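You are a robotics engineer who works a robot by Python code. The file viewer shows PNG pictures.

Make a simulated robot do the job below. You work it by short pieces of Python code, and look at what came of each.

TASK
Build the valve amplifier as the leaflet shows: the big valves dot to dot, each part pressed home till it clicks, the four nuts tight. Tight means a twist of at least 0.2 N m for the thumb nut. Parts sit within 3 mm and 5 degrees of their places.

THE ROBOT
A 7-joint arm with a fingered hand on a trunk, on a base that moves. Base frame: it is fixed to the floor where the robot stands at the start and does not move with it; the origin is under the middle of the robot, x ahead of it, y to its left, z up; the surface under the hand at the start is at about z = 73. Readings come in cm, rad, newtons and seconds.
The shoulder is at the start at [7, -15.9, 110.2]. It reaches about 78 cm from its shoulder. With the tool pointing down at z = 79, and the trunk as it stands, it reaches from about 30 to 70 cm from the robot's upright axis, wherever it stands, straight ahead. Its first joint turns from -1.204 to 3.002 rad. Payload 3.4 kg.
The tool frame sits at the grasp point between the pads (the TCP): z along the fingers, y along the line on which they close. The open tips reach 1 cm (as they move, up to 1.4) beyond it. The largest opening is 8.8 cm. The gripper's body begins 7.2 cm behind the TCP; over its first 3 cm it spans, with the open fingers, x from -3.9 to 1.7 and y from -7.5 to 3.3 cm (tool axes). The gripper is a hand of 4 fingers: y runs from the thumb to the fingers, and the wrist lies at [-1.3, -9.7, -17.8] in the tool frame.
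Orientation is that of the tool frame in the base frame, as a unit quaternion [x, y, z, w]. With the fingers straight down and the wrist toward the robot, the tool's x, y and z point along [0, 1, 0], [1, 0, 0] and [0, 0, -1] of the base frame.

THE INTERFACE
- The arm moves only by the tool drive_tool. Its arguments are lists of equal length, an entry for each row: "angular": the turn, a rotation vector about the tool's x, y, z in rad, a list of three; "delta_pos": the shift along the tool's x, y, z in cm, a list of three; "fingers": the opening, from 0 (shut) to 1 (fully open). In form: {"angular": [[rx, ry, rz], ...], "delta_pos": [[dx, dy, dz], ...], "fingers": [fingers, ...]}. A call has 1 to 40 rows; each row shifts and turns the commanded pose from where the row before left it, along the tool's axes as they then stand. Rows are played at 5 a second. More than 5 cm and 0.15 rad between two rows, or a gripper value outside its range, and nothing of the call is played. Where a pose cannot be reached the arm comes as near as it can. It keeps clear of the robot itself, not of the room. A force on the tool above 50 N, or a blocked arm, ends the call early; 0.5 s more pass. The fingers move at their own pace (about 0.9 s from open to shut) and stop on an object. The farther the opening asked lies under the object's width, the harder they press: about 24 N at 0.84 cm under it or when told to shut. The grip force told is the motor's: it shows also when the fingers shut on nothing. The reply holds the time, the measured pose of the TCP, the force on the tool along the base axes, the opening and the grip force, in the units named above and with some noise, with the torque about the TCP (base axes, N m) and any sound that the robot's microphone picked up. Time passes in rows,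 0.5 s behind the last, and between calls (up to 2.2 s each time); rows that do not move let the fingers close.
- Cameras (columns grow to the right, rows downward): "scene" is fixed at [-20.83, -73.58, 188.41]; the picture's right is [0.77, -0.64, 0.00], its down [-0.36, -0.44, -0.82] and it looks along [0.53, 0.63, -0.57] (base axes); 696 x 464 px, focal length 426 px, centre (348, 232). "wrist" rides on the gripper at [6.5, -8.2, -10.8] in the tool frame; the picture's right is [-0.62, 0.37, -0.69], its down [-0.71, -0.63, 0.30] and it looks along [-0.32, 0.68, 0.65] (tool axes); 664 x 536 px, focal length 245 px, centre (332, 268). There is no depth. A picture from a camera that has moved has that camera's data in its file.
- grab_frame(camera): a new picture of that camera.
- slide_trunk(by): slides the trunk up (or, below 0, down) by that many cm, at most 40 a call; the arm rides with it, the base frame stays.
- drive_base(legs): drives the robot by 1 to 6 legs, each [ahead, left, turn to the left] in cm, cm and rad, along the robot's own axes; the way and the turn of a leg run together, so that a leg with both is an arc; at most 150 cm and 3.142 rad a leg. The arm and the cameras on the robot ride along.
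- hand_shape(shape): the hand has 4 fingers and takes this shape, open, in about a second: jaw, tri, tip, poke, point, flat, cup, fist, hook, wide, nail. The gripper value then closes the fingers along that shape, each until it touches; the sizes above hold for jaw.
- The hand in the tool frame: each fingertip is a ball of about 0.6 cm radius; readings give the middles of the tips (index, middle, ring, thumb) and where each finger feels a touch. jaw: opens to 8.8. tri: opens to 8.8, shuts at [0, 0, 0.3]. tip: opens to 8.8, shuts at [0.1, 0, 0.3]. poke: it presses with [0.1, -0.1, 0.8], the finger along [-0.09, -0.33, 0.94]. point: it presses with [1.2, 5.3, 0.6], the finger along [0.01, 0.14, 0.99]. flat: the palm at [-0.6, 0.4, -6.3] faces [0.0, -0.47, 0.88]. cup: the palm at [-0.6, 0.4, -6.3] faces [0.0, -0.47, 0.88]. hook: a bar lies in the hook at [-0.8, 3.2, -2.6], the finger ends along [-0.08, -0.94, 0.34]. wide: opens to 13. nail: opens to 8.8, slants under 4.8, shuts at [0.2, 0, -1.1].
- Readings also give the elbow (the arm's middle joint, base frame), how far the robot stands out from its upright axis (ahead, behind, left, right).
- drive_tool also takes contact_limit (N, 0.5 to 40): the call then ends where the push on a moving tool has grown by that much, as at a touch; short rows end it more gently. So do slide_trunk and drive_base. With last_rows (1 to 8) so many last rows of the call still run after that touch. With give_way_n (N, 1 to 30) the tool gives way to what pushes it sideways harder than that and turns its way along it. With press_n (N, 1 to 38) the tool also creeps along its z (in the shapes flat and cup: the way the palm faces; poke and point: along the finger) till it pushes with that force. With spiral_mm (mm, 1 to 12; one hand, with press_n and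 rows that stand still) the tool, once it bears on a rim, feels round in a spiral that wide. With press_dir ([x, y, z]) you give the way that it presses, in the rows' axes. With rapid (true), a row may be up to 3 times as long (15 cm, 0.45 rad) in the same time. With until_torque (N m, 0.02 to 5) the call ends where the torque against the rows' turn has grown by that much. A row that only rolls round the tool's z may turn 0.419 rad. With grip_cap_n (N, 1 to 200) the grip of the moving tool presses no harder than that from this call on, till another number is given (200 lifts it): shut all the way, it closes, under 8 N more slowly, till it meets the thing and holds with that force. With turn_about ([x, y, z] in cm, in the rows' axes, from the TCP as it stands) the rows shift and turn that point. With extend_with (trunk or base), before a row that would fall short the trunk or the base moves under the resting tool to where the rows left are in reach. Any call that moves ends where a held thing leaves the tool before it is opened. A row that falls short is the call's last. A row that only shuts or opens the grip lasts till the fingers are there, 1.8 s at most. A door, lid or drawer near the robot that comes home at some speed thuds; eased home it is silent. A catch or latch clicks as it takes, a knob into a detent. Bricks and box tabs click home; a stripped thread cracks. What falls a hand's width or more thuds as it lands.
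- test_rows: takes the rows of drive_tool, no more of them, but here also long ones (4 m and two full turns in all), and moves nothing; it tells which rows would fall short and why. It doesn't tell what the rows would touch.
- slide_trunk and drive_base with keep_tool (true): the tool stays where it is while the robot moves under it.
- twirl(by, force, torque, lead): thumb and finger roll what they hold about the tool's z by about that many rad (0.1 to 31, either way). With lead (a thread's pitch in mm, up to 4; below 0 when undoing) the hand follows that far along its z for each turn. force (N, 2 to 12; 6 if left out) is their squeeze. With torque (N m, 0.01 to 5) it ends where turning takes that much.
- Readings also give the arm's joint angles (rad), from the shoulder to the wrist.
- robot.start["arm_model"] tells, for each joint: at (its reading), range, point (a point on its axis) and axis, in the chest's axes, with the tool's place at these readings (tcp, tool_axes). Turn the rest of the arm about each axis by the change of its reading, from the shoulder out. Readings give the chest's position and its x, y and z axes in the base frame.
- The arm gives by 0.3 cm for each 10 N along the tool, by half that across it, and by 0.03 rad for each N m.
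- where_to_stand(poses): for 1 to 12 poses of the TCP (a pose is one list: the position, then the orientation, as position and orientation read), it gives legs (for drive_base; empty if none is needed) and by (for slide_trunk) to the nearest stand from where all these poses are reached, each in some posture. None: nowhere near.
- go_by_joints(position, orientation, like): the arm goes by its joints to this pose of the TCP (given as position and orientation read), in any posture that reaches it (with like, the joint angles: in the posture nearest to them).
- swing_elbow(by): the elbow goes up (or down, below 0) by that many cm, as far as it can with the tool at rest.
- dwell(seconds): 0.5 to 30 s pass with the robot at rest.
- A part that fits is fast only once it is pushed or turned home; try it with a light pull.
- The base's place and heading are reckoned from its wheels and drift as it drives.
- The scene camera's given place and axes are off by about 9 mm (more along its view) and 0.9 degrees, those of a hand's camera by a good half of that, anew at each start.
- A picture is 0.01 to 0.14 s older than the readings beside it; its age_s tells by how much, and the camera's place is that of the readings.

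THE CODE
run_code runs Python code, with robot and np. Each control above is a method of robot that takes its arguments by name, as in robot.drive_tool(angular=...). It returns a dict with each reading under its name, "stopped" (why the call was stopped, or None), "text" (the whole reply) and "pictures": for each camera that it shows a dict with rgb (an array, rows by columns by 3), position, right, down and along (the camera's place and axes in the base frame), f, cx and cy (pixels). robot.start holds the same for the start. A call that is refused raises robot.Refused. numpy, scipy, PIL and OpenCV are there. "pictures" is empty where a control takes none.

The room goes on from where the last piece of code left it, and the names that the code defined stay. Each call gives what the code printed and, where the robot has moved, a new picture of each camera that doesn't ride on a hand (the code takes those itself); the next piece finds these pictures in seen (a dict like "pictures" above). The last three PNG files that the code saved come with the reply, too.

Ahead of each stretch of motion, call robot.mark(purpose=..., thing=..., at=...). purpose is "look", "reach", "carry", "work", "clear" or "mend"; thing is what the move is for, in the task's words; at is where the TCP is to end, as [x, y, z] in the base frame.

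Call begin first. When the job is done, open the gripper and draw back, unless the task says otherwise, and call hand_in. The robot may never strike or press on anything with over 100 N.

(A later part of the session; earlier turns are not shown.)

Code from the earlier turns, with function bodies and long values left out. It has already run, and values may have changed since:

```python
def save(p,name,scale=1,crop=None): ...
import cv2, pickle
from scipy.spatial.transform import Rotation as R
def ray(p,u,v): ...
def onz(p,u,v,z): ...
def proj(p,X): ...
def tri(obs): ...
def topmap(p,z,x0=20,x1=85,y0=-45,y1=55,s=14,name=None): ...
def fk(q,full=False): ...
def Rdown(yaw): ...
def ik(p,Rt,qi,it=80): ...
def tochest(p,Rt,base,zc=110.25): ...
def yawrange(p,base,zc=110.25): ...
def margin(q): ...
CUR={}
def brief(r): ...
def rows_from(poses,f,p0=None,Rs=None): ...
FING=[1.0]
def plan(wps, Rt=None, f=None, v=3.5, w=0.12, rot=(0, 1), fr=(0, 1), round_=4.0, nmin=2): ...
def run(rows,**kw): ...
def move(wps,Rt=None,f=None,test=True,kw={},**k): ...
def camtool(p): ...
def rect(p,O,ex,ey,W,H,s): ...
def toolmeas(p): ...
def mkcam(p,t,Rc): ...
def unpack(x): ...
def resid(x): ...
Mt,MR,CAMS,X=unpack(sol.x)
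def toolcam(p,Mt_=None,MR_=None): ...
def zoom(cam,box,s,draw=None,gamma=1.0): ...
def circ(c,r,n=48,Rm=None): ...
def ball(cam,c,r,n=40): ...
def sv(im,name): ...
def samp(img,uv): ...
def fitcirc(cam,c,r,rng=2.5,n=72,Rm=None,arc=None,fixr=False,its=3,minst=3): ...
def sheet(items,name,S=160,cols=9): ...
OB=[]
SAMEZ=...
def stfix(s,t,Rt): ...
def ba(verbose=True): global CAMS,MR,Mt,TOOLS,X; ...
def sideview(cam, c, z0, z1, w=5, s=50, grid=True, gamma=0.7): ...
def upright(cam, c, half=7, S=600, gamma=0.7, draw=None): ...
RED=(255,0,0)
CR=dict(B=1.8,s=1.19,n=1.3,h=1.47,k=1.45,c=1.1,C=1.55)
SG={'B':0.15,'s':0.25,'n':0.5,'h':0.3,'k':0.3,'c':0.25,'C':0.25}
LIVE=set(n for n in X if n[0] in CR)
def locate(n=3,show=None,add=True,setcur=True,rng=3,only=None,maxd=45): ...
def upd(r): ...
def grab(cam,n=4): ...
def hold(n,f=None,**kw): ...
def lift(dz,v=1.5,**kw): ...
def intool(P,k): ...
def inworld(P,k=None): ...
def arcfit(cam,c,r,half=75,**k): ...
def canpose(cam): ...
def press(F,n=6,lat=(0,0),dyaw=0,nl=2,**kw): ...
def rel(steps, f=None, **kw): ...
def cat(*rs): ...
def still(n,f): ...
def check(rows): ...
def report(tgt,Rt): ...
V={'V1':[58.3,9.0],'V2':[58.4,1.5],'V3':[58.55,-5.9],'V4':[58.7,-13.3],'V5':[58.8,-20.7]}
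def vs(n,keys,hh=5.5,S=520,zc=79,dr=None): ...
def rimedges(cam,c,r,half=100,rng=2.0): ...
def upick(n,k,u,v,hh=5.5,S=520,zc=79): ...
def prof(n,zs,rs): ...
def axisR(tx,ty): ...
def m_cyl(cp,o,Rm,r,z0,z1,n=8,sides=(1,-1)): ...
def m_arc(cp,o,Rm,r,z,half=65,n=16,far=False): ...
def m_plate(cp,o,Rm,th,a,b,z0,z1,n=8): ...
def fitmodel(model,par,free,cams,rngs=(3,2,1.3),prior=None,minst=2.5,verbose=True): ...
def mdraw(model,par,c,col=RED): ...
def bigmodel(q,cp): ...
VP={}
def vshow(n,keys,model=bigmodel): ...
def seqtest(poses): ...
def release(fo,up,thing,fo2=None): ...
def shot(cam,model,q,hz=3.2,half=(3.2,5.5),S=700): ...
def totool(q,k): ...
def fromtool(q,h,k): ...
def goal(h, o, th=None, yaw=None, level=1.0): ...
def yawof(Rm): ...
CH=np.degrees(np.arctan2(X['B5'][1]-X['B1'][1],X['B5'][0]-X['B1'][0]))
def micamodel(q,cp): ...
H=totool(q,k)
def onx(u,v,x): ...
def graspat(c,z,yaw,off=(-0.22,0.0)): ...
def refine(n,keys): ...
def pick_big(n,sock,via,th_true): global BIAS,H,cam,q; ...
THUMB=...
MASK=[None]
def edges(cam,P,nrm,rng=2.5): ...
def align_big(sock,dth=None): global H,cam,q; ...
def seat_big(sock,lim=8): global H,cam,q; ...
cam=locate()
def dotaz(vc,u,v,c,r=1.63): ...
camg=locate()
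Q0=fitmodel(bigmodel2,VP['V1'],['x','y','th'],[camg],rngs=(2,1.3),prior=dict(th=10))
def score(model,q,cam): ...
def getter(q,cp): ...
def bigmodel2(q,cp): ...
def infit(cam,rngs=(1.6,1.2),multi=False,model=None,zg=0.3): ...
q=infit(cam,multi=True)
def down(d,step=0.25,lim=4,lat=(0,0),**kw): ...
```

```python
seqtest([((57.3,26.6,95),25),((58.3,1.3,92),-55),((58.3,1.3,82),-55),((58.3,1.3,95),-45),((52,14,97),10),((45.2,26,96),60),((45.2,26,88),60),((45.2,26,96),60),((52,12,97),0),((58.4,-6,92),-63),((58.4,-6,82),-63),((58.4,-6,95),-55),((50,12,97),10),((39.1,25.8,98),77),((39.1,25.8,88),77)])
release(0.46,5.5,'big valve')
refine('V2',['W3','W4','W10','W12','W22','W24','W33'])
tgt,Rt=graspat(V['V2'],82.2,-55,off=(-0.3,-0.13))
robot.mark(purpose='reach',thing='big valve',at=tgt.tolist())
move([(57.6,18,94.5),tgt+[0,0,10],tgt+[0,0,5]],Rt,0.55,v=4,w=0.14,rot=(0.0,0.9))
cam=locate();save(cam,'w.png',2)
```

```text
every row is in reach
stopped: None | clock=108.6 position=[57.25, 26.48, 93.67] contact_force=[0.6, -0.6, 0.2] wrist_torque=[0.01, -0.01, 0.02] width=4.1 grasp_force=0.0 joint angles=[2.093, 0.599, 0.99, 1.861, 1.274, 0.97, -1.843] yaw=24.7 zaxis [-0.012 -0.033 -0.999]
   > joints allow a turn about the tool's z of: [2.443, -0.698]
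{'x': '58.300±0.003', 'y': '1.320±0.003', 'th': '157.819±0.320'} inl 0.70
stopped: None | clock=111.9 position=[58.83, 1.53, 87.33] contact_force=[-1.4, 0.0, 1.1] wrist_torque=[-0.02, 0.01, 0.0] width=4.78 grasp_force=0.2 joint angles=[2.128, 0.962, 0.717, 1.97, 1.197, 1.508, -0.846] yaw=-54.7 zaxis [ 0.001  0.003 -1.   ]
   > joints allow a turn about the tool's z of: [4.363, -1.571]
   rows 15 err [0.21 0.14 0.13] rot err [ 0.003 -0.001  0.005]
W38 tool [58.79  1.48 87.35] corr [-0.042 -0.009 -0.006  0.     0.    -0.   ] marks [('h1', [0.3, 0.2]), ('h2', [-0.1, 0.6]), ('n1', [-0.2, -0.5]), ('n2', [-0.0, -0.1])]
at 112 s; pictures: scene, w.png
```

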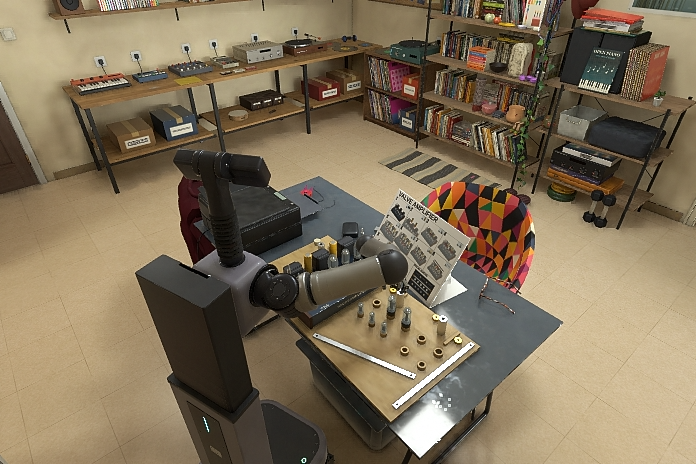

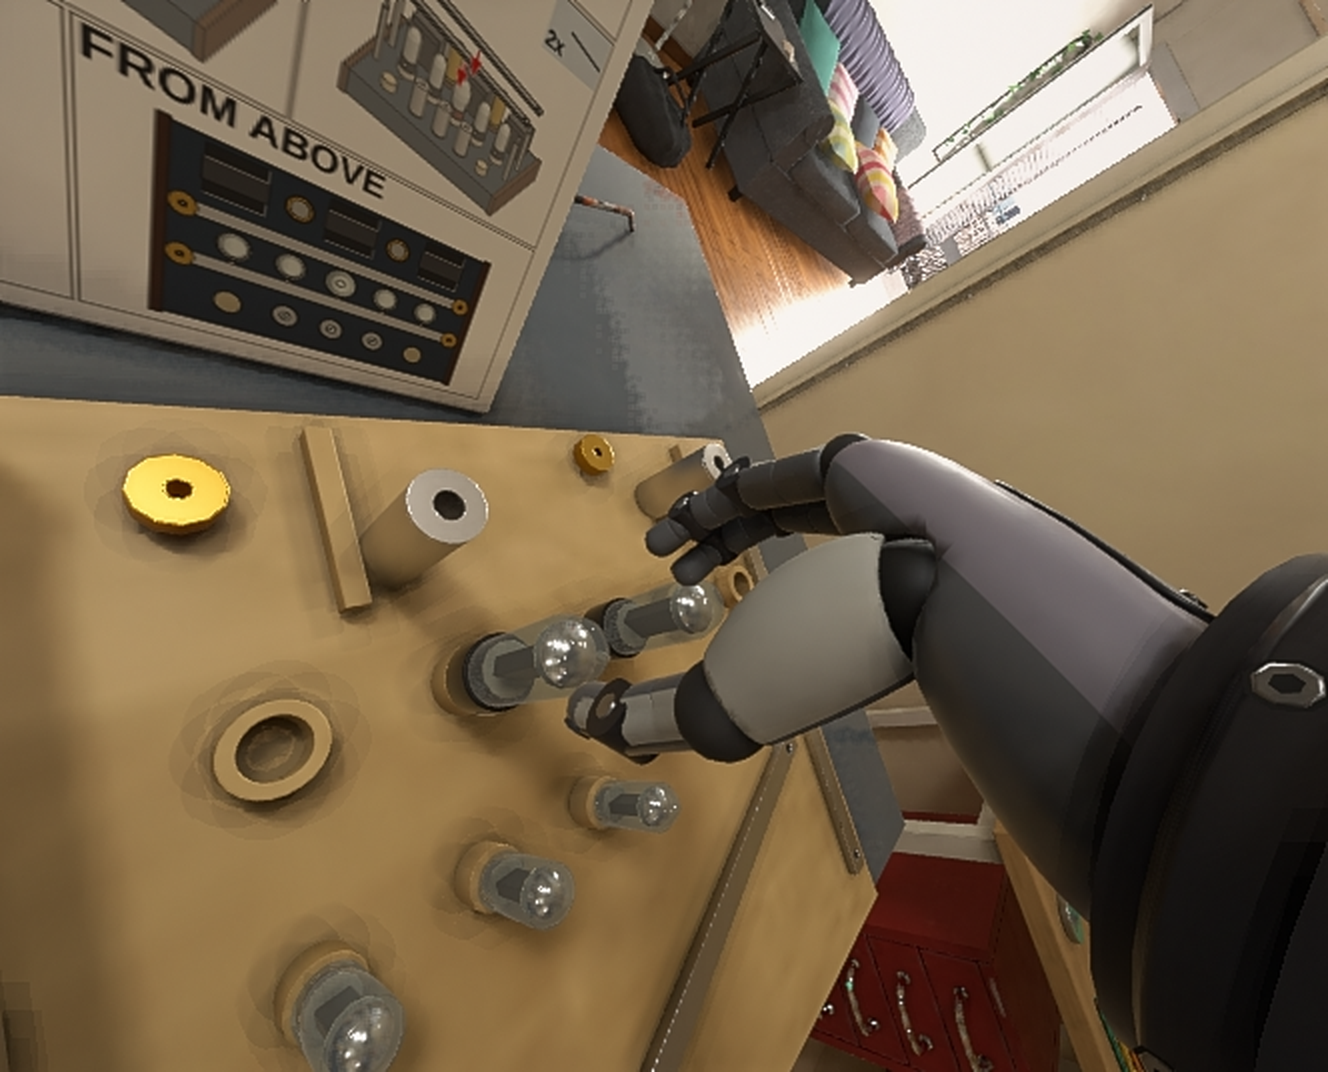

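```python
move([tgt],Rt,0.55,v=2.5)
camg=locate();kg=camg['key']
Q0=fitmodel(bigmodel2,VP['V2'],['x','y','th'],[camg],rngs=(2,1.3),prior=dict(th=10));off=intool([Q0['x'],Q0['y'],81.9],kg);print('offset',off);im0=shot(camg,bigmodel2,Q0);sv(im0,'a.png')
def pick_big(n,sock,via,th_true,rot=(0.12,0.85)):
    global H,cam,q,BIAS
    BIAS=Q0['th']-th_true;H=totool(dict(Q0,th=th_true),kg)
    r=hold(2,0.0,grip_cap_n=16)
    tgt,Rt=goal(H,X[sock]+[0,0,2.6],270+CH);print(tgt,yawof(Rt),'bias',BIAS)
    robot.mark(purpose='carry',thing='big valve',at=(tgt-[0,0,2.4]).tolist())
    p=CUR['p'].copy()
    a=plan([p+[0,0,12.5]]+via(tgt)+[tgt],Rt,v=4.0,w=0.145,rot=rot);check(a);run(a);report(tgt,Rt)
    cam=locate();save(cam,'w.png',2);k=cam['key']
    q=infit(cam,multi=True);sv(np.hstack([im0,shot(cam,bigmodel2,q)]),'a.png')
assert np.linalg.norm(off[:2]-[-0.3,-0.13])<0.25 and abs(Q0['th']-156.5)<4
pick_big('V2','B2',lambda t:[(54,12,97),t+[0,-1,7]],156.3,rot=(0.08,0.88))
```

```text
stopped: None | clock=113.1 position=[58.56, 1.48, 82.09] contact_force=[-0.1, -0.5, 0.2] wrist_torque=[0.02, -0.02, -0.02] width=4.78 grasp_force=0.0 joint angles=[2.004, 0.915, 0.677, 1.932, 1.124, 1.412, -0.754] yaw=-54.7 zaxis [ 0.001  0.003 -1.   ]
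   > joints allow a turn about the tool's z of: [4.363, -1.571]
   rows 4 err [-0.06  0.09 -0.11] rot err [ 0.003 -0.001  0.005]
W39 tool [58.53  1.36 82.13] corr [-0.05  -0.028 -0.004  0.    -0.    -0.001] marks [('h1', [0.2, -0.1]), ('h2', [0.0, 0.5]), ('n1', [0.1, -0.3]), ('n2', [-0.2, -0.2])]
{'x': '58.283±0.004', 'y': '1.358±0.007', 'th': '154.735±0.629'} inl 0.85
offset [-0.20654213 -0.13675352  0.23289836]
stopped: None | clock=115.4 position=[58.56, 1.49, 82.11] contact_force=[-0.6, -0.1, 0.5] wrist_torque=[0.0, -0.03, 0.0] width=2.18 grasp_force=13.6 joint angles=[2.004, 0.916, 0.677, 1.932, 1.124, 1.412, -0.754] yaw=-54.7 zaxis [ 0.001  0.003 -1.   ]
   > mean force: [0.2, 0.07, -0.13]
   > touch: [[0.62, 1.29, 0.24], [-0.55, 1.48, 0.28], -, [-0.02, -1.41, 0.3]]
   > joints allow a turn about the tool's z of: [4.363, -1.571]
[45.05954736 26.18728519 90.82462537] 60.13117979827618 bias -1.5649419148985828
stopped: None | clock=120.3 position=[45.13, 26.14, 90.85] contact_force=[0.5, 0.2, -0.3] wrist_torque=[-0.02, -0.03, -0.02] width=2.18 grasp_force=15.8 joint angles=[2.126, 0.761, 0.918, 2.25, 1.157, 0.691, -2.136] yaw=59.9 zaxis [-0.006 -0.007 -1.   ]
   > touch: [[0.61, 1.28, 0.24], [-0.5, 1.59, 0.31], -, [0.0, -1.32, 0.18]]
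   > joints allow a turn about the tool's z of: [6.283, -0.175]
   err [ 0.07 -0.05  0.03] rot err [-0.006  0.002 -0.005]
W40 tool [45.15 26.15 90.77] corr [ 0.02  -0.015 -0.075  0.     0.    -0.   ] marks [('B1', [0.1, 0.1]), ('B2', [0.1, -0.1]), ('h3', [0.1, 0.5]), ('n1', [-0.0, -0.1]), ('s1', [-0.1, -0.2]), ('s2', [-0.0, 0.2]), ('s3', [-0.1, -0.0])]
fit {'x': 45.294, 'y': 25.98, 'z': 84.64, 'tx': 0.012, 'ty': 0.025, 'th': 270.898} score 32.0 base in tool [-0.23 -0.01  6.13] was [-0.23 -0.12  6.13] axis at grip [-0.2   0.09  0.3 ]
at 120 s; pictures: scene, w.png, a.png
```

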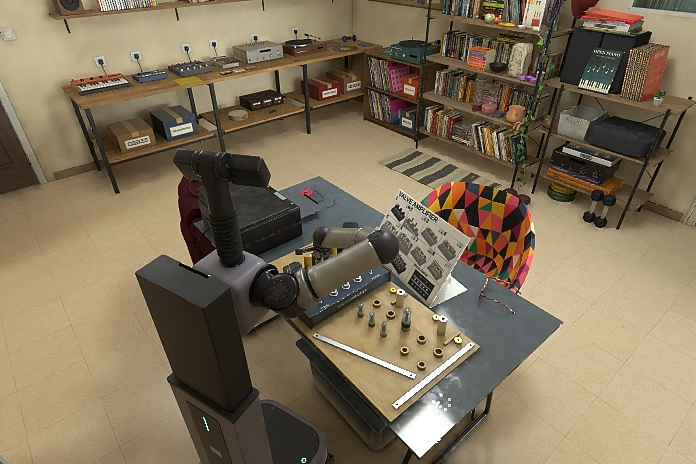

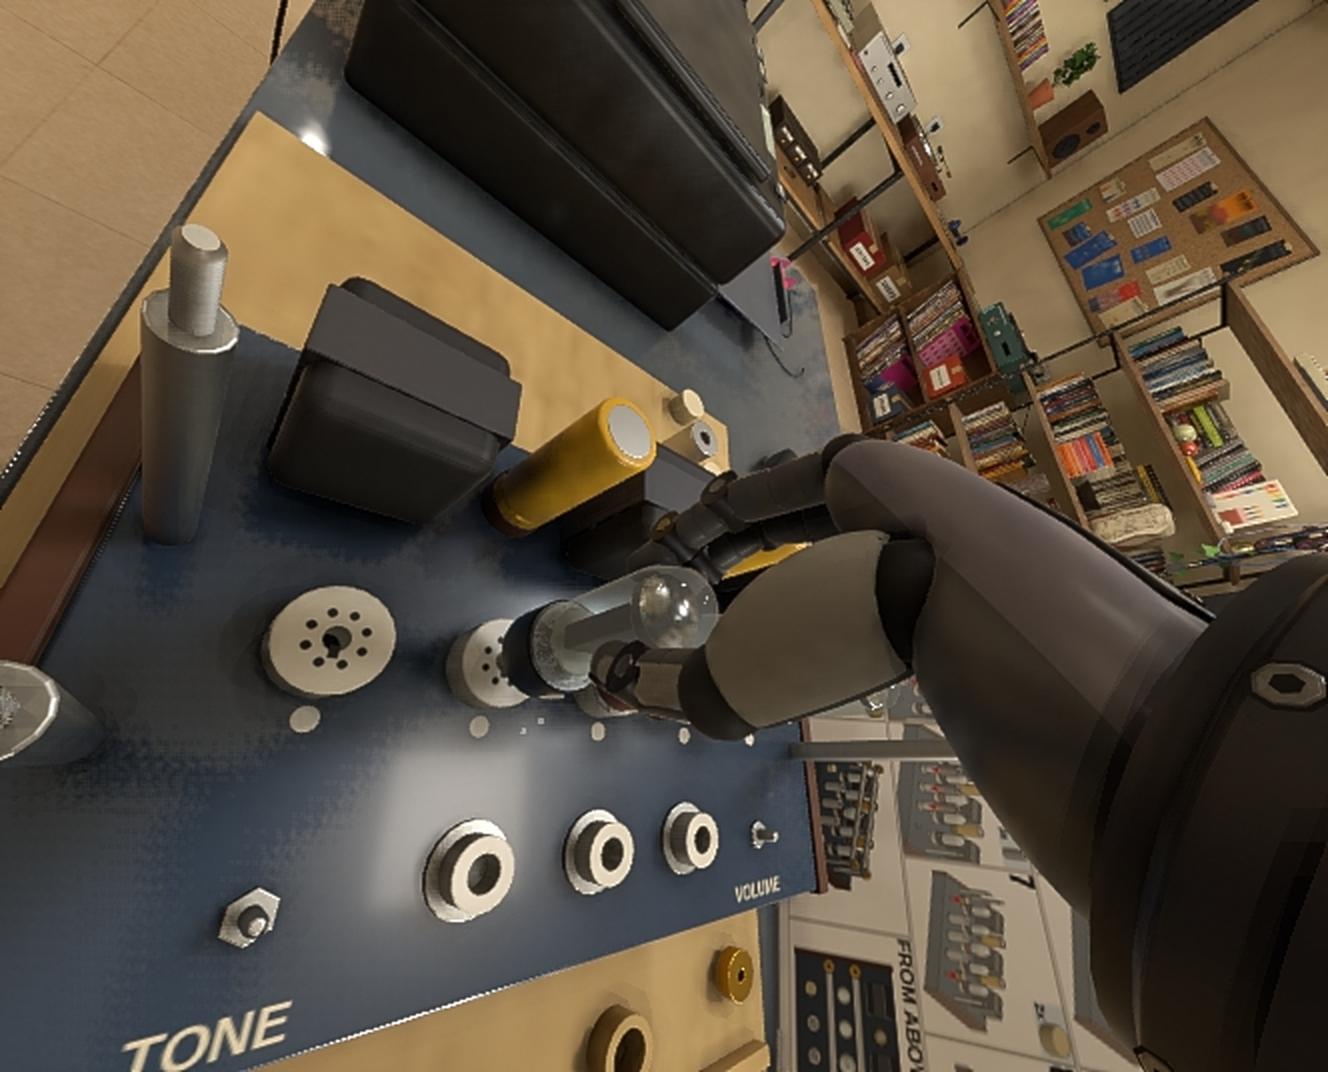

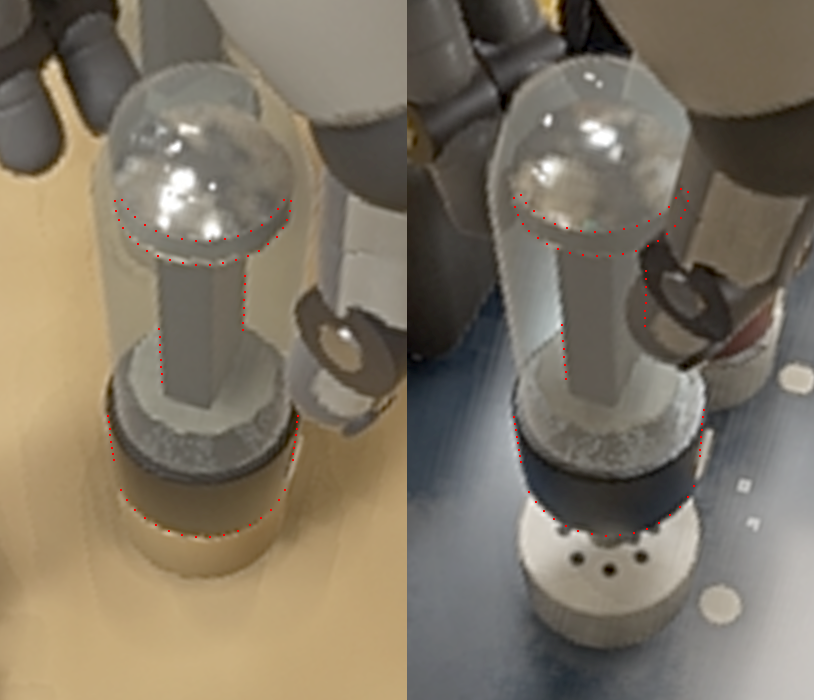

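```python
align_big('B2')
e=np.linalg.norm(X['B2'][:2]-[q['x'],q['y']]);print(e)
assert e<0.25 and abs(q['tx'])<0.02 and abs(q['ty'])<0.02
r=seat_big('B2')
```

```text
[44.94887418 25.98258098 89.97326827] 59.04423636210021
stopped: None | clock=121.6 position=[44.96, 25.87, 90.03] contact_force=[-0.1, -0.5, -0.5] wrist_torque=[0.01, -0.02, -0.01] width=2.16 grasp_force=15.7 joint angles=[2.096, 0.789, 0.913, 2.278, 1.052, 0.684, -2.066] yaw=59.3 zaxis [ 0.003  0.024 -1.   ]
   > touch: [[0.62, 1.35, 0.32], [-0.5, 1.44, 0.31], -, [-0.13, -1.4, 0.23]]
   > joints allow a turn about the tool's z of: [6.283, -0.175]
   rows 4 err [ 0.01 -0.11  0.06] rot err [0.006 0.003 0.004]
W41 tool [44.99 25.92 90.03] corr [ 0.051 -0.051  0.032 -0.    -0.    -0.   ] marks [('B1', [-0.0, 0.0]), ('B2', [0.3, -0.2]), ('h3', [-0.0, 0.2]), ('n1', [0.2, -0.2]), ('s1', [-0.1, -0.0]), ('s2', [0.1, 0.2]), ('s3', [0.0, 0.0])]
fit {'x': 45.181, 'y': 25.943, 'z': 83.902, 'tx': 0.004, 'ty': -0.011, 'th': 269.73} score 29.8 base in tool [-0.21 -0.01  6.13] was [-0.23 -0.01  6.13] axis at grip [-0.21  0.08  0.3 ]
socket [45.16962419 25.96577777 82.09134362] th true 271.29509668472815
0.025033426596988685
stopped: stopped in row 11: the force on the tool changed by as much as was asked; the commanded pose now lies on the row's line, as far along as the tool got | clock=124.4 position=[45.02, 25.99, 88.25] contact_force=[0.3, -0.7, 1.5] wrist_torque=[0.01, 0.0, 0.0] width=2.17 grasp_force=15.6 joint angles=[2.046, 0.778, 0.901, 2.271, 0.958, 0.677, -2.011] yaw=59.1 zaxis [ 0.006  0.028 -1.   ]
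   > touch: [[0.61, 1.38, 0.36], [-0.58, 1.56, 0.31], -, [-0.03, -1.45, 0.21]]
   > joints allow a turn about the tool's z of: [5.585, -0.349]
   > heard: snap
   > stopped in row 11: the force on the tool changed by as much as was asked; the commanded pose now lies on the row's line, as far along as the tool got
W42 tool [44.97 26.01 88.29] corr [-0.064 -0.003  0.019 -0.    -0.    -0.   ] marks [('B1', [-0.1, -0.1]), ('n1', [0.0, -0.0]), ('s1', [-0.1, 0.0]), ('s2', [0.1, 0.1]), ('s3', [0.1, -0.1])]
fit {'x': 45.203, 'y': 25.995, 'z': 82.157, 'tx': 0.003, 'ty': -0.004, 'th': 269.91} score 36.3 base in tool [-0.25 -0.06  6.13] was [-0.21 -0.01  6.13] axis at grip [-0.24  0.08  0.3 ]
gap -0.11406413085958206
at 124 s; pictures: scene, a.png
```

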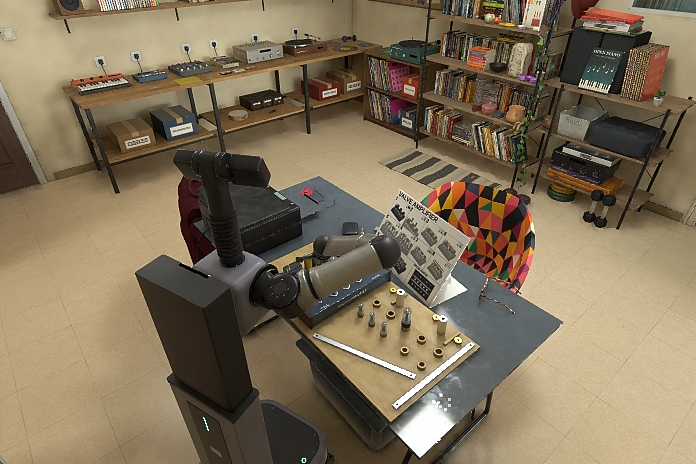

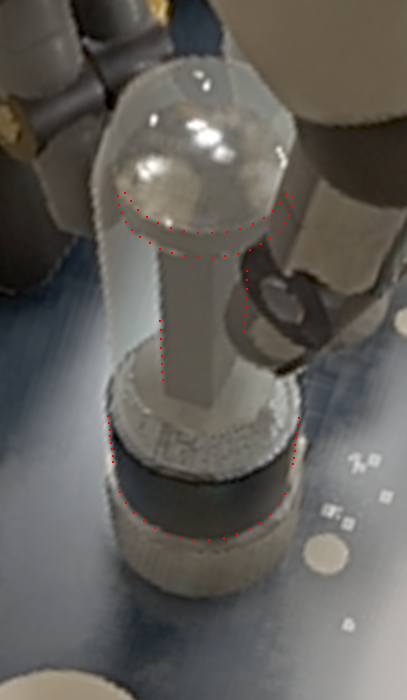

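```python
release(0.46,5.5,'big valve')
refine('V3',['W3','W4','W10','W12','W17','W18','W22','W38'])
tgt,Rt=graspat(V['V3'],82.2,-64,off=(-0.26,-0.02))
robot.mark(purpose='reach',thing='big valve',at=tgt.tolist())
move([(48,20,95.5),(56,6,94),tgt+[0,0,9],tgt+[0,0,5]],Rt,0.55,v=4,w=0.145,rot=(0.0,0.95))
cam=locate();save(cam,'w.png',2)
move([tgt],Rt,0.55,v=2.5)
camg=locate();kg=camg['key']
Q0=fitmodel(bigmodel2,VP['V3'],['x','y','th'],[camg],rngs=(2,1.3),prior=dict(th=10));off=intool([Q0['x'],Q0['y'],81.9],kg);print('offset',off);im0=shot(camg,bigmodel2,Q0);sv(im0,'a.png')
```

```text
stopped: None | clock=127.0 position=[45.0, 25.92, 93.72] contact_force=[-0.3, 0.4, 0.2] wrist_torque=[0.0, -0.02, 0.0] width=4.06 grasp_force=0.0 joint angles=[2.229, 0.791, 0.915, 2.283, 1.236, 0.684, -2.154] yaw=59.1 zaxis [ 0.006  0.028 -1.   ]
   > joints allow a turn about the tool's z of: [6.283, -0.349]
{'x': '58.425±0.004', 'y': '-6.068±0.002', 'th': '132.633±0.261'} inl 0.78
stopped: None | clock=131.2 position=[58.58, -6.06, 87.45] contact_force=[-0.7, -0.7, -0.1] wrist_torque=[-0.02, -0.03, -0.01] width=4.75 grasp_force=0.0 joint angles=[2.199, 1.159, 0.646, 1.963, 1.134, 1.571, -0.89] yaw=-63.9 zaxis [ 0.003 -0.012 -1.   ]
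   > joints allow a turn about the tool's z of: [4.363, -1.571]
   rows 19 err [-0.09 -0.09  0.25] rot err [-0.012 -0.003  0.002]
W43 tool [58.6  -6.01 87.42] corr [-0.006 -0.01  -0.051  0.     0.    -0.   ] marks [('h1', [0.1, -0.2]), ('h2', [-0.1, 0.6]), ('n2', [-0.5, -0.5])]
stopped: None | clock=132.5 position=[58.62, -5.92, 82.11] contact_force=[0.2, 0.0, -0.9] wrist_torque=[0.02, -0.02, -0.04] width=4.75 grasp_force=0.1 joint angles=[2.063, 1.107, 0.614, 1.913, 1.089, 1.44, -0.799] yaw=-63.8 zaxis [-0.001  0.004 -1.   ]
   > joints allow a turn about the tool's z of: [4.363, -1.571]
   rows 4 err [-0.05  0.05 -0.09] rot err [0.004 0.001 0.004]
W44 tool [58.57 -5.96 82.18] corr [-0.062 -0.046 -0.032  0.     0.    -0.   ] marks [('h1', [0.1, -0.2]), ('h2', [0.0, 0.5]), ('n2', [-0.3, -0.2])]
{'x': '58.417±0.005', 'y': '-6.070±0.007', 'th': '128.893±1.110'} inl 0.81
offset [-0.18291073  0.03505916  0.27985839]
at 132 s; pictures: scene, w.png, a.png
```

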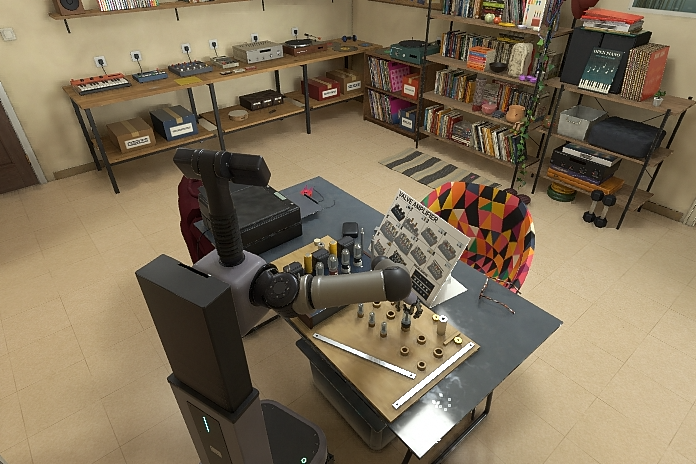

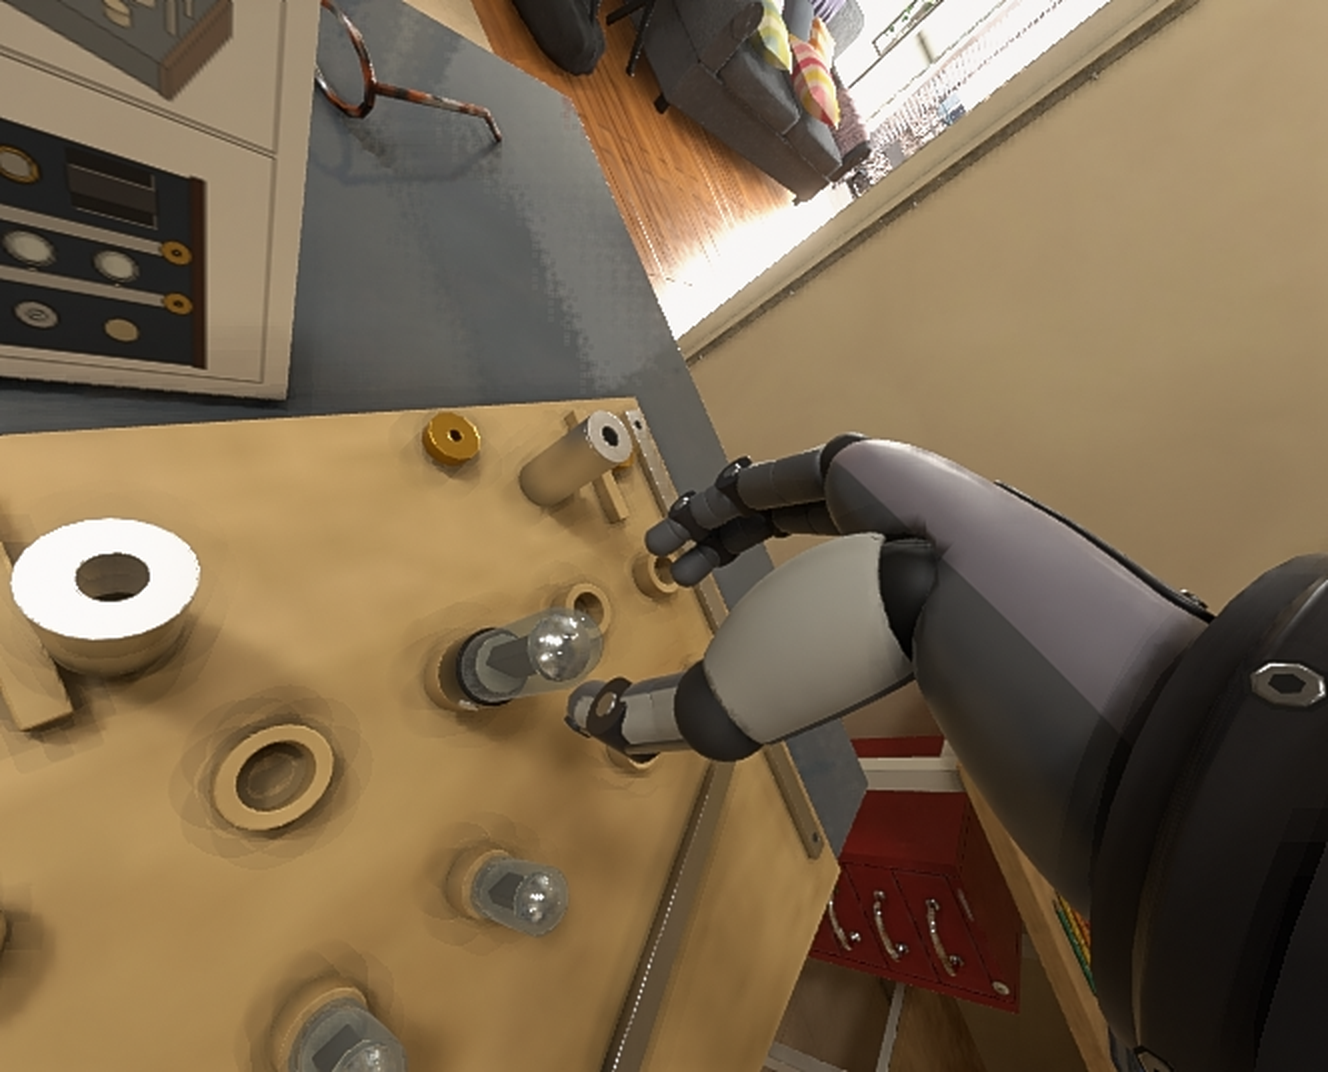

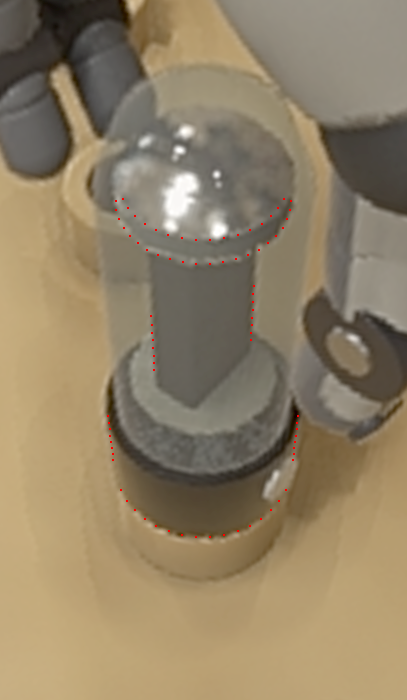

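```python
pick_big('V3','B1',lambda t:[(53,8,96),(42,20,98),t+[0,0,7]],131.3,rot=(0.06,0.88))
vc=upright(cam,np.array([q['x'],q['y'],q['z']+3.2]),(3.2,5.5),700)[1]
```

```text
stopped: None | clock=134.3 position=[58.61, -5.93, 82.1] contact_force=[0.8, 0.0, 0.4] wrist_torque=[0.03, -0.01, 0.01] width=2.23 grasp_force=11.3 joint angles=[2.061, 1.105, 0.616, 1.911, 1.094, 1.442, -0.794] yaw=-64.2 zaxis [-0.004  0.001 -1.   ]
   > mean force: [0.04, -0.31, 0.21]
   > touch: [[0.57, 1.3, 0.36], [-0.59, 1.38, 0.31], -, [0.08, -1.38, 0.22]]
   > joints allow a turn about the tool's z of: [4.363, -1.571]
[38.89131528 25.84886261 90.87047812] 76.12866490040885 bias -2.407229779519696
stopped: None | clock=140.4 position=[38.93, 25.99, 91.05] contact_force=[-0.2, -0.8, -0.8] wrist_torque=[0.0, -0.04, -0.03] width=2.06 grasp_force=15.4 joint angles=[2.187, 0.771, 0.895, 2.389, 1.222, 0.586, -2.328] yaw=75.9 zaxis [-0.004  0.    -1.   ]
   > touch: [[0.53, 1.3, 0.32], [-0.76, 1.36, 0.29], -, [-0.04, -1.45, 0.18]]
   > joints allow a turn about the tool's z of: [6.283, -0.175]
   err [0.04 0.14 0.18] rot err [ 0.005  0.003 -0.005]
W45 tool [38.9  26.   91.15] corr [ 0.022  0.012  0.021 -0.    -0.     0.   ] marks [('s1', [0.0, -0.0]), ('s2', [0.1, 0.1]), ('s3', [0.0, -0.0])]
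fit {'x': 39.034, 'y': 25.951, 'z': 84.968, 'tx': 0.004, 'ty': 0.007, 'th': 268.744} score 27.1 base in tool [-0.17 -0.01  6.18] was [-0.18  0.06  6.18] axis at grip [-0.16  0.03  0.3 ]
at 140 s; pictures: scene, w.png, a.png
```

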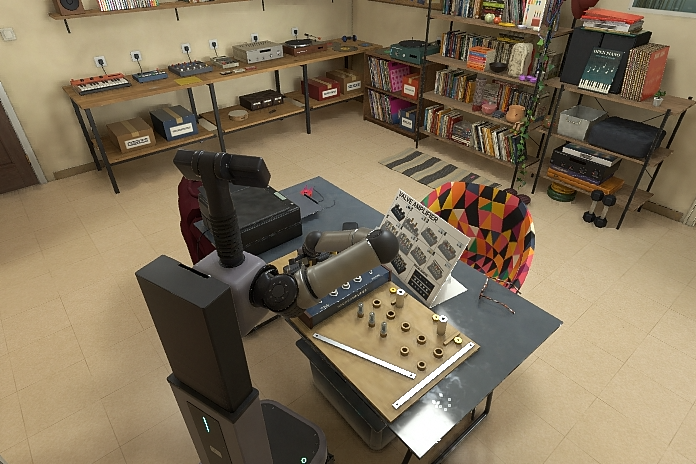

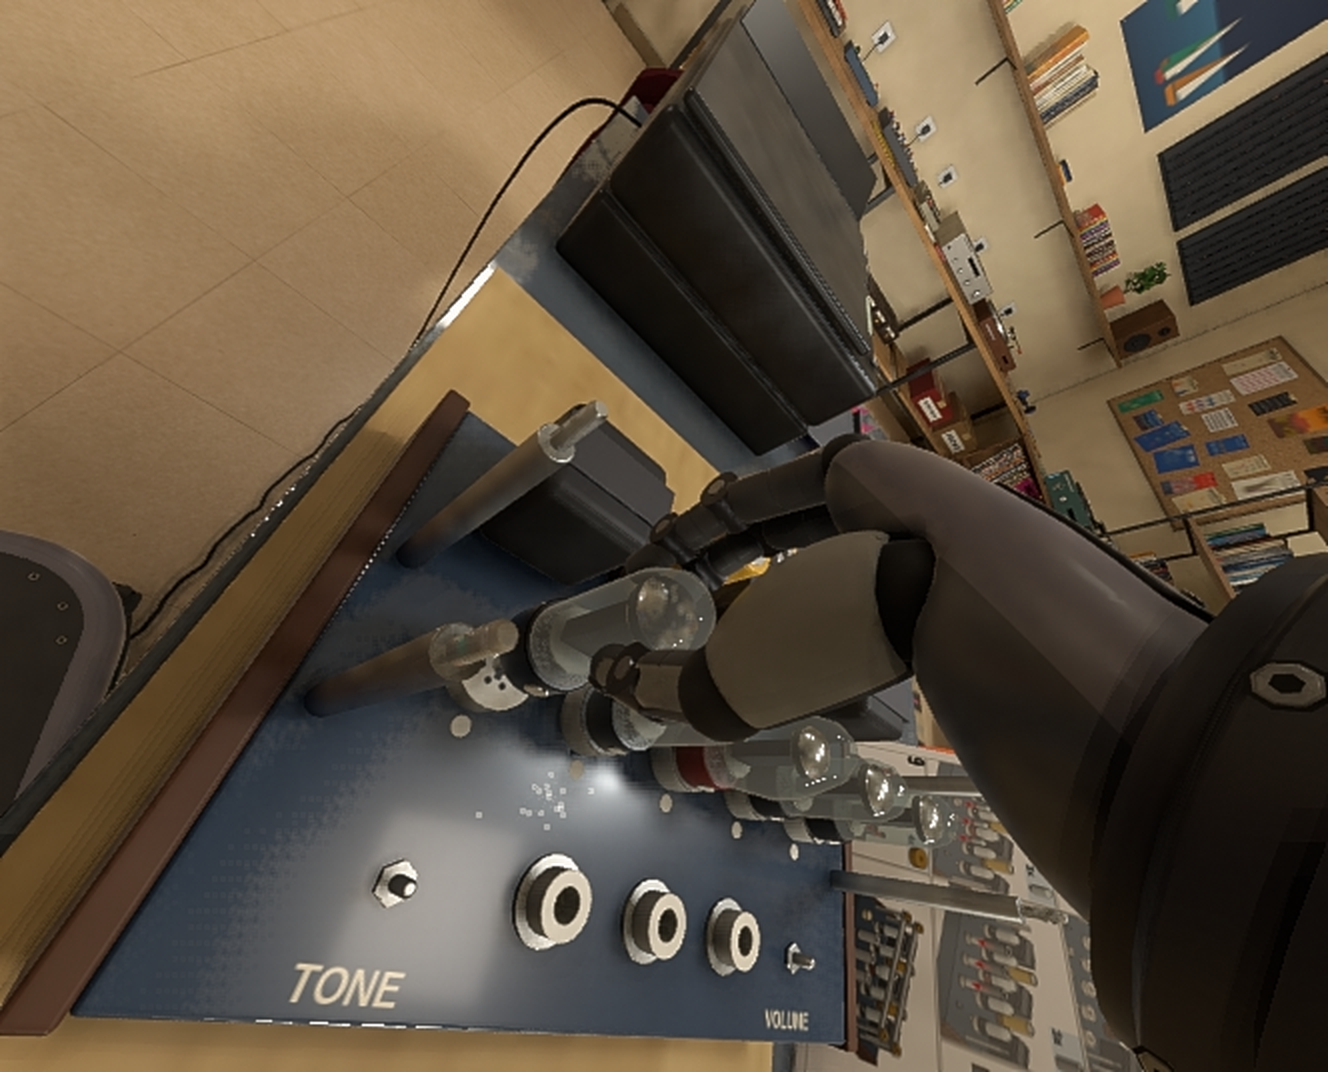

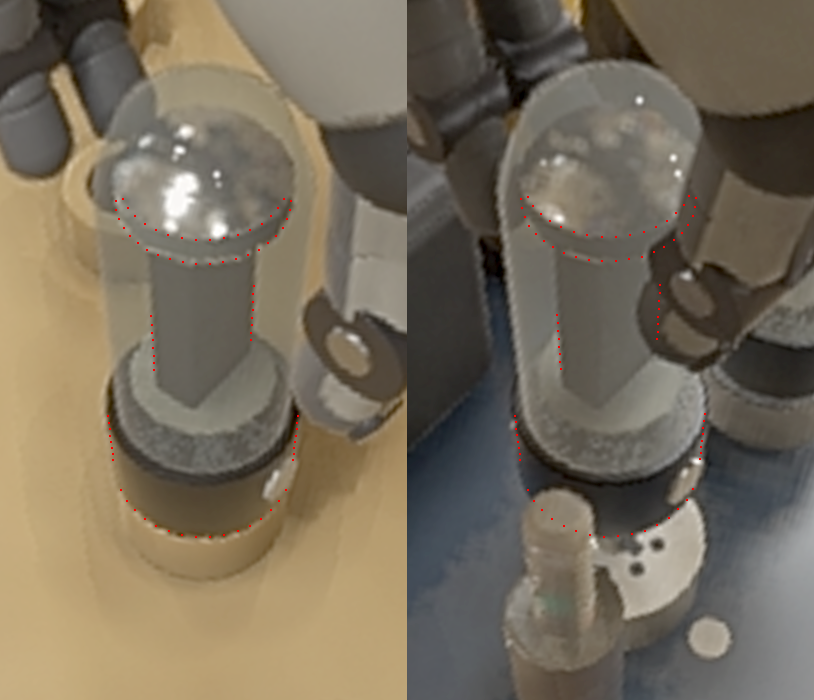

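```python
d2=tri([(CAMS['W24'],358/2,811/2),(CAMS['W40'],479/2,727/2),(CAMS['W2'],78/2,784/2),(CAMS['W0'],58/2,490/2)]);print(d2)
CR['d']=0.42;SG['d']=0.2;SAMEZ.append(['d%d'%i for i in range(1,6)])
for i in range(1,6): X['d%d'%i]=X['B%d'%i]+d2[0]-X['B2'];LIVE.add('d%d'%i)
for i in (2,3,4,5): LIVE.discard('B%d'%i)
items=[]
for k in ['W0','W1','W2','W3','W13','W19','W20','W24','W25','W30','W35','W40','W41','W45']:
    c=CAMS[k]
    for i in range(1,6):
        n='d%d'%i;uv=proj(c,X[n])
        if not(8<uv[0]<656 and 8<uv[1]<528): continue
        f=fitcirc(c,X[n],0.42,2,n=36,minst=4)
        if f and f['inl']>0.9 and abs(f['r']-0.42)<0.05 and np.linalg.norm(f['c']-X[n])<0.25:
            OB.append((k,n,f['uv'],0.2));items.append((f"{k} {n} {f['r']:.2f}",c,f['c'],f['r'],[(circ(f['c'],f['r'],16),RED)]))
sheet(items,'b.png',S=120,cols=12)
k=cam['key'];hq=totool(q,k)
import time;t0=time.time();ba(False);print(time.time()-t0)
for n in ['B1','B2','B3','B4','B5','s1','s2','s3','d1','d5']: print(n,np.round(X[n],2))
cam=CAMS[k];cam['key']=k;CUR['p'],CUR['R']=[a.copy() for a in TOOLS[k]];print(CUR['p'])
q=infit(cam)
```

```text
(array([45.19429712, 23.51060169, 80.53472701]), [array([0., 0.]), array([-0. , -0.1]), array([0.1, 0.1]), array([0., 0.])])
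mount [-0.3864 -0.075   0.177   0.0045  0.0043 -0.0063] sd [0.0272 0.0334 0.0739 0.001  0.0009 0.0008] cost 46.4 n 476 stances {0: array([-0.086,  0.006,  0.004])}
outliers []
2.3423919677734375
B1 [39.1  25.82 82.07]
B2 [45.2  25.94 82.07]
B3 [51.3  26.07 82.07]
B4 [57.39 26.2  82.07]
B5 [63.49 26.32 82.07]
s1 [45.66 18.55 81.97]
s2 [51.46 18.67 81.97]
s3 [57.26 18.79 81.96]
d1 [39.15 23.37 80.5 ]
d5 [63.54 23.86 80.5 ]
[38.91192078 25.97947055 91.13038395]
fit {'x': 39.091, 'y': 25.922, 'z': 84.95, 'tx': 0.001, 'ty': 0.007, 'th': 268.321} score 26.4 base in tool [-0.21 -0.    6.18] was [-0.18  0.06  6.18] axis at grip [-0.19  0.03  0.3 ]
at 140 s; pictures: b.png
```

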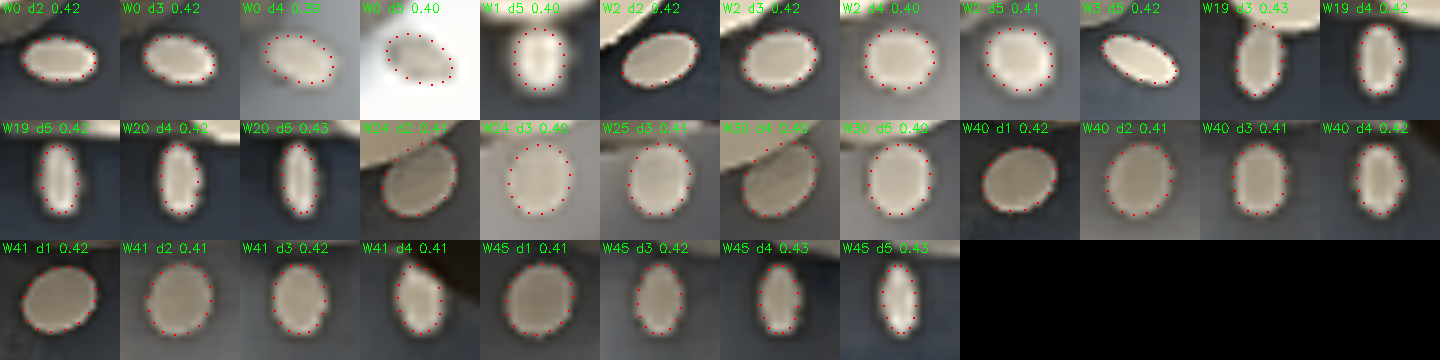

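```python
H=totool(dict(q,th=271.0),k)
tgt,Rt=goal(H,X['B1']+[0,0,1.75],270+CH);move([tgt],Rt,v=1.0,nmin=3)
cam=locate();k=cam['key'];q=fromtool(Q0,H,k);q['th']+=BIAS;print({a:round(float(q[a]),3) for a in ('x','y','z','tx','ty','th')})
assert np.linalg.norm(X['B1'][:2]-[q['x'],q['y']])<0.25 and abs(CUR['r']['contact_force'][2])<2
r=seat_big('B1');save(cam,'w.png',2)
```

```text
stopped: None | clock=141.4 position=[38.97, 25.82, 89.91] contact_force=[-0.2, -0.2, -0.3] wrist_torque=[-0.02, 0.0, -0.01] width=2.08 grasp_force=15.7 joint angles=[2.152, 0.782, 0.88, 2.393, 1.145, 0.574, -2.306] yaw=76.6 zaxis [ 0.003  0.01  -1.   ]
   > touch: [[0.63, 1.2, 0.32], [-0.74, 1.24, 0.38], -, [-0.01, -1.51, 0.21]]
   > joints allow a turn about the tool's z of: [6.283, -0.175]
   rows 3 err [ 0.05 -0.01 -0.09] rot err [ 0.003 -0.006  0.008]
W46 tool [38.98 25.73 89.96] corr [ 0.008 -0.045 -0.008 -0.     0.    -0.001] marks [('d1', [-0.0, -0.1]), ('d2', [0.1, 0.1]), ('d3', [-0.0, -0.0]), ('d4', [-0.0, 0.0]), ('d5', [0.0, 0.2]), ('s1', [-0.0, -0.1]), ('s2', [-0.0, -0.0]), ('s3', [-0.0, 0.1])]
{'x': 39.202, 'y': 25.734, 'z': 83.784, 'tx': -0.005, 'ty': -0.002, 'th': 269.169}
stopped: stopped in row 11: the force on the tool changed by as much as was asked; the commanded pose now lies on the row's line, as far along as the tool got | clock=144.1 position=[38.76, 25.79, 88.41] contact_force=[1.2, 1.2, 1.1] wrist_torque=[-0.08, 0.01, -0.02] width=2.12 grasp_force=16.6 joint angles=[2.079, 0.777, 0.888, 2.386, 1.045, 0.586, -2.255] yaw=76.4 zaxis [ 0.001  0.008 -1.   ]
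   > touch: [[0.57, 1.21, 0.23], [-0.69, 1.39, 0.36], -, [-0.04, -1.36, 0.16]]
   > joints allow a turn about the tool's z of: [5.76, -0.175]
   > heard: snap
   > stopped in row 11: the force on the tool changed by as much as was asked; the commanded pose now lies on the row's line, as far along as the tool got
W47 tool [38.87 25.86 88.39] corr [ 0.024  0.06   0.016  0.    -0.    -0.   ] marks [('d1', [-0.0, -0.0]), ('d2', [0.2, -0.0]), ('d3', [-0.0, 0.1]), ('d4', [0.0, 0.1]), ('d5', [0.1, 0.1]), ('s1', [-0.1, -0.1]), ('s2', [-0.1, -0.1]), ('s3', [-0.0, -0.1])]
fit {'x': 39.129, 'y': 25.812, 'z': 82.214, 'tx': -0.002, 'ty': 0.002, 'th': 270.756} score 19.5 base in tool [-0.27 -0.03  6.18] was [-0.21 -0.    6.18] axis at grip [-0.26  0.02  0.3 ]
gap -0.0376787968843007
at 144 s; pictures: scene, a.png, w.png
```

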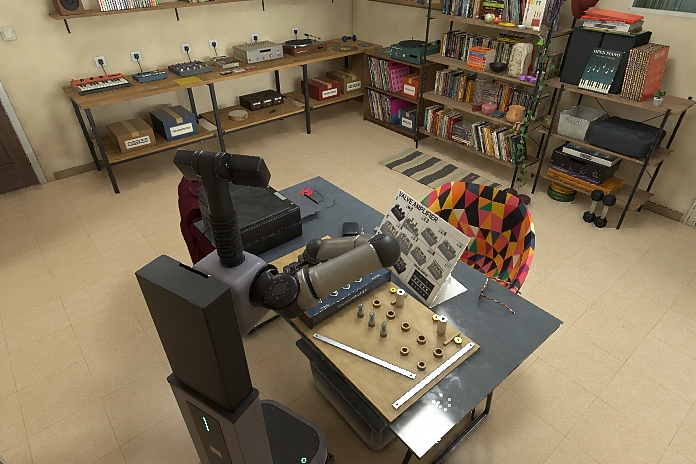

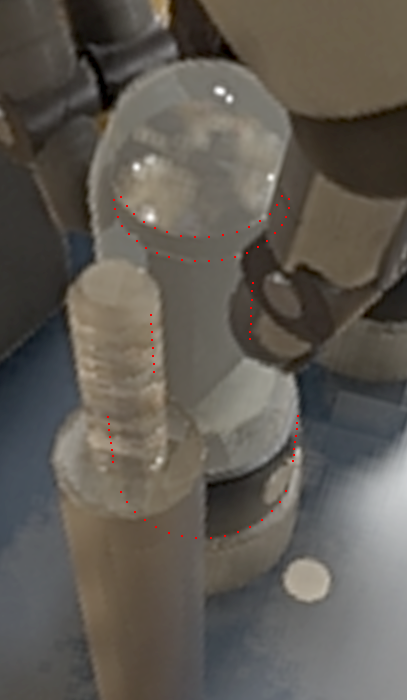

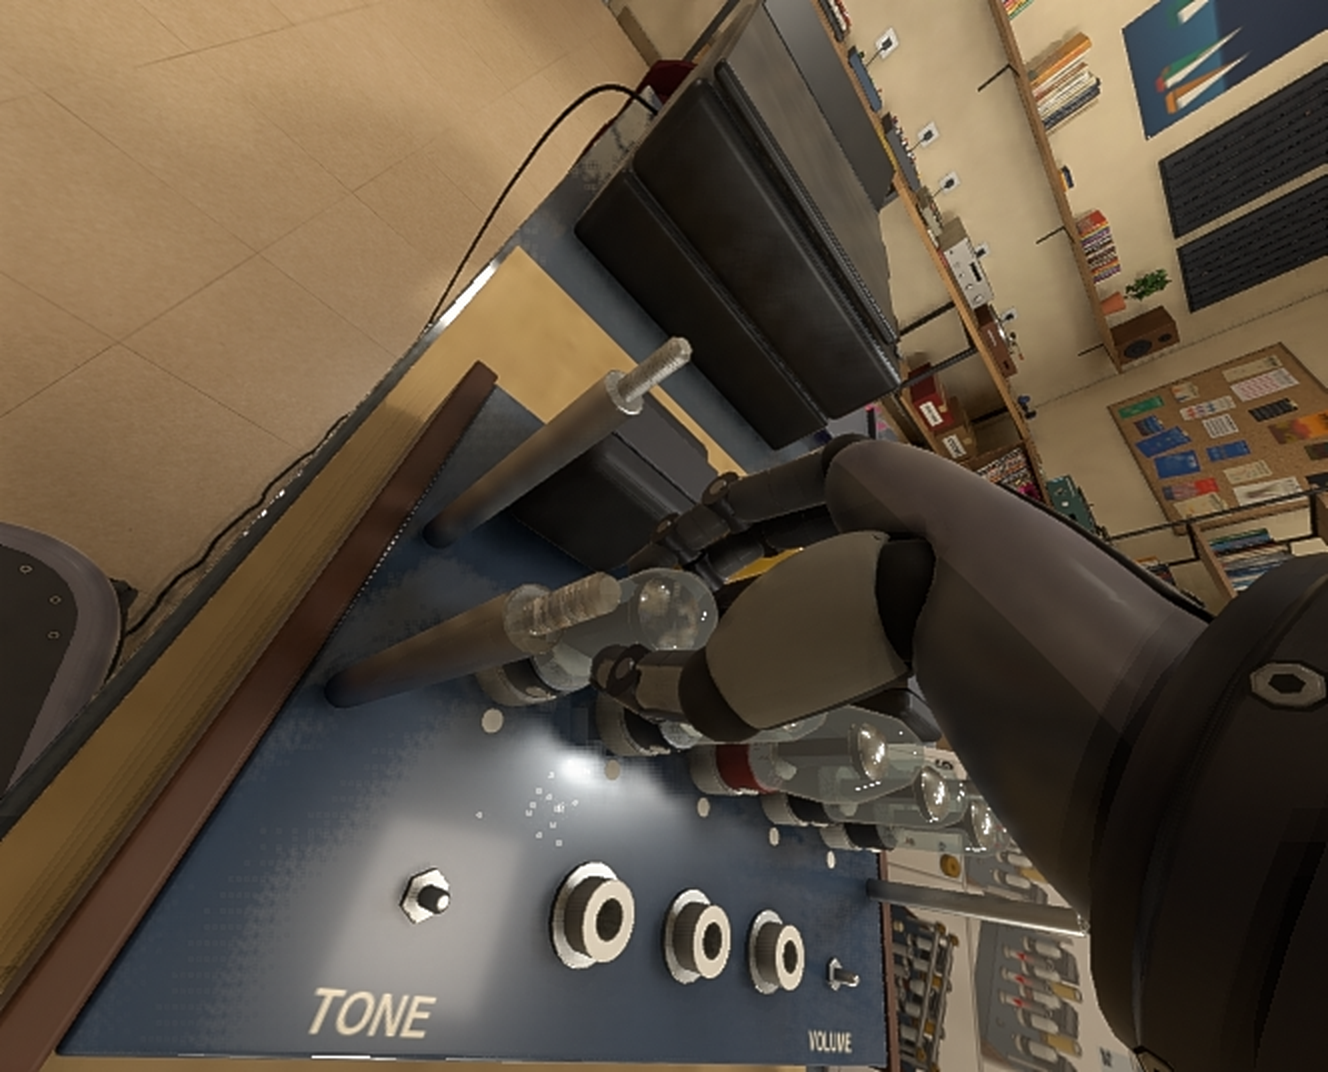

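```python
LIVE.discard('B1')
V.update(S1=[50.2,8.6],S2=[50.35,2.2],S3=[50.5,-3.7])
def vs2(n,keys,dr=None,hh=3.6,S=480,zc=77.2):
    out=[]
    for k in keys:
        im,vc=upright(CAMS[k],[*V[n],zc],(2.0,hh),S,gamma=0.7,draw=dr);d=CAMS[k]['position'][:2]-V[n]
        cv2.putText(im,'%s %s az%.0f'%(n,k,np.degrees(np.arctan2(d[1],d[0]))%360),(2,12),0,0.45,(0,0,255),1);out.append(im)
    return np.hstack(out)
sv(np.vstack([vs2('S1',['W2','W3','W24','W25','W33','W34']),vs2('S2',['W2','W3','W33','W34','W38','W39']),vs2('S3',['W3','W10','W38','W39','W43','W44'])]),'a.png')
```

```text
at 144 s; pictures: a.png
```

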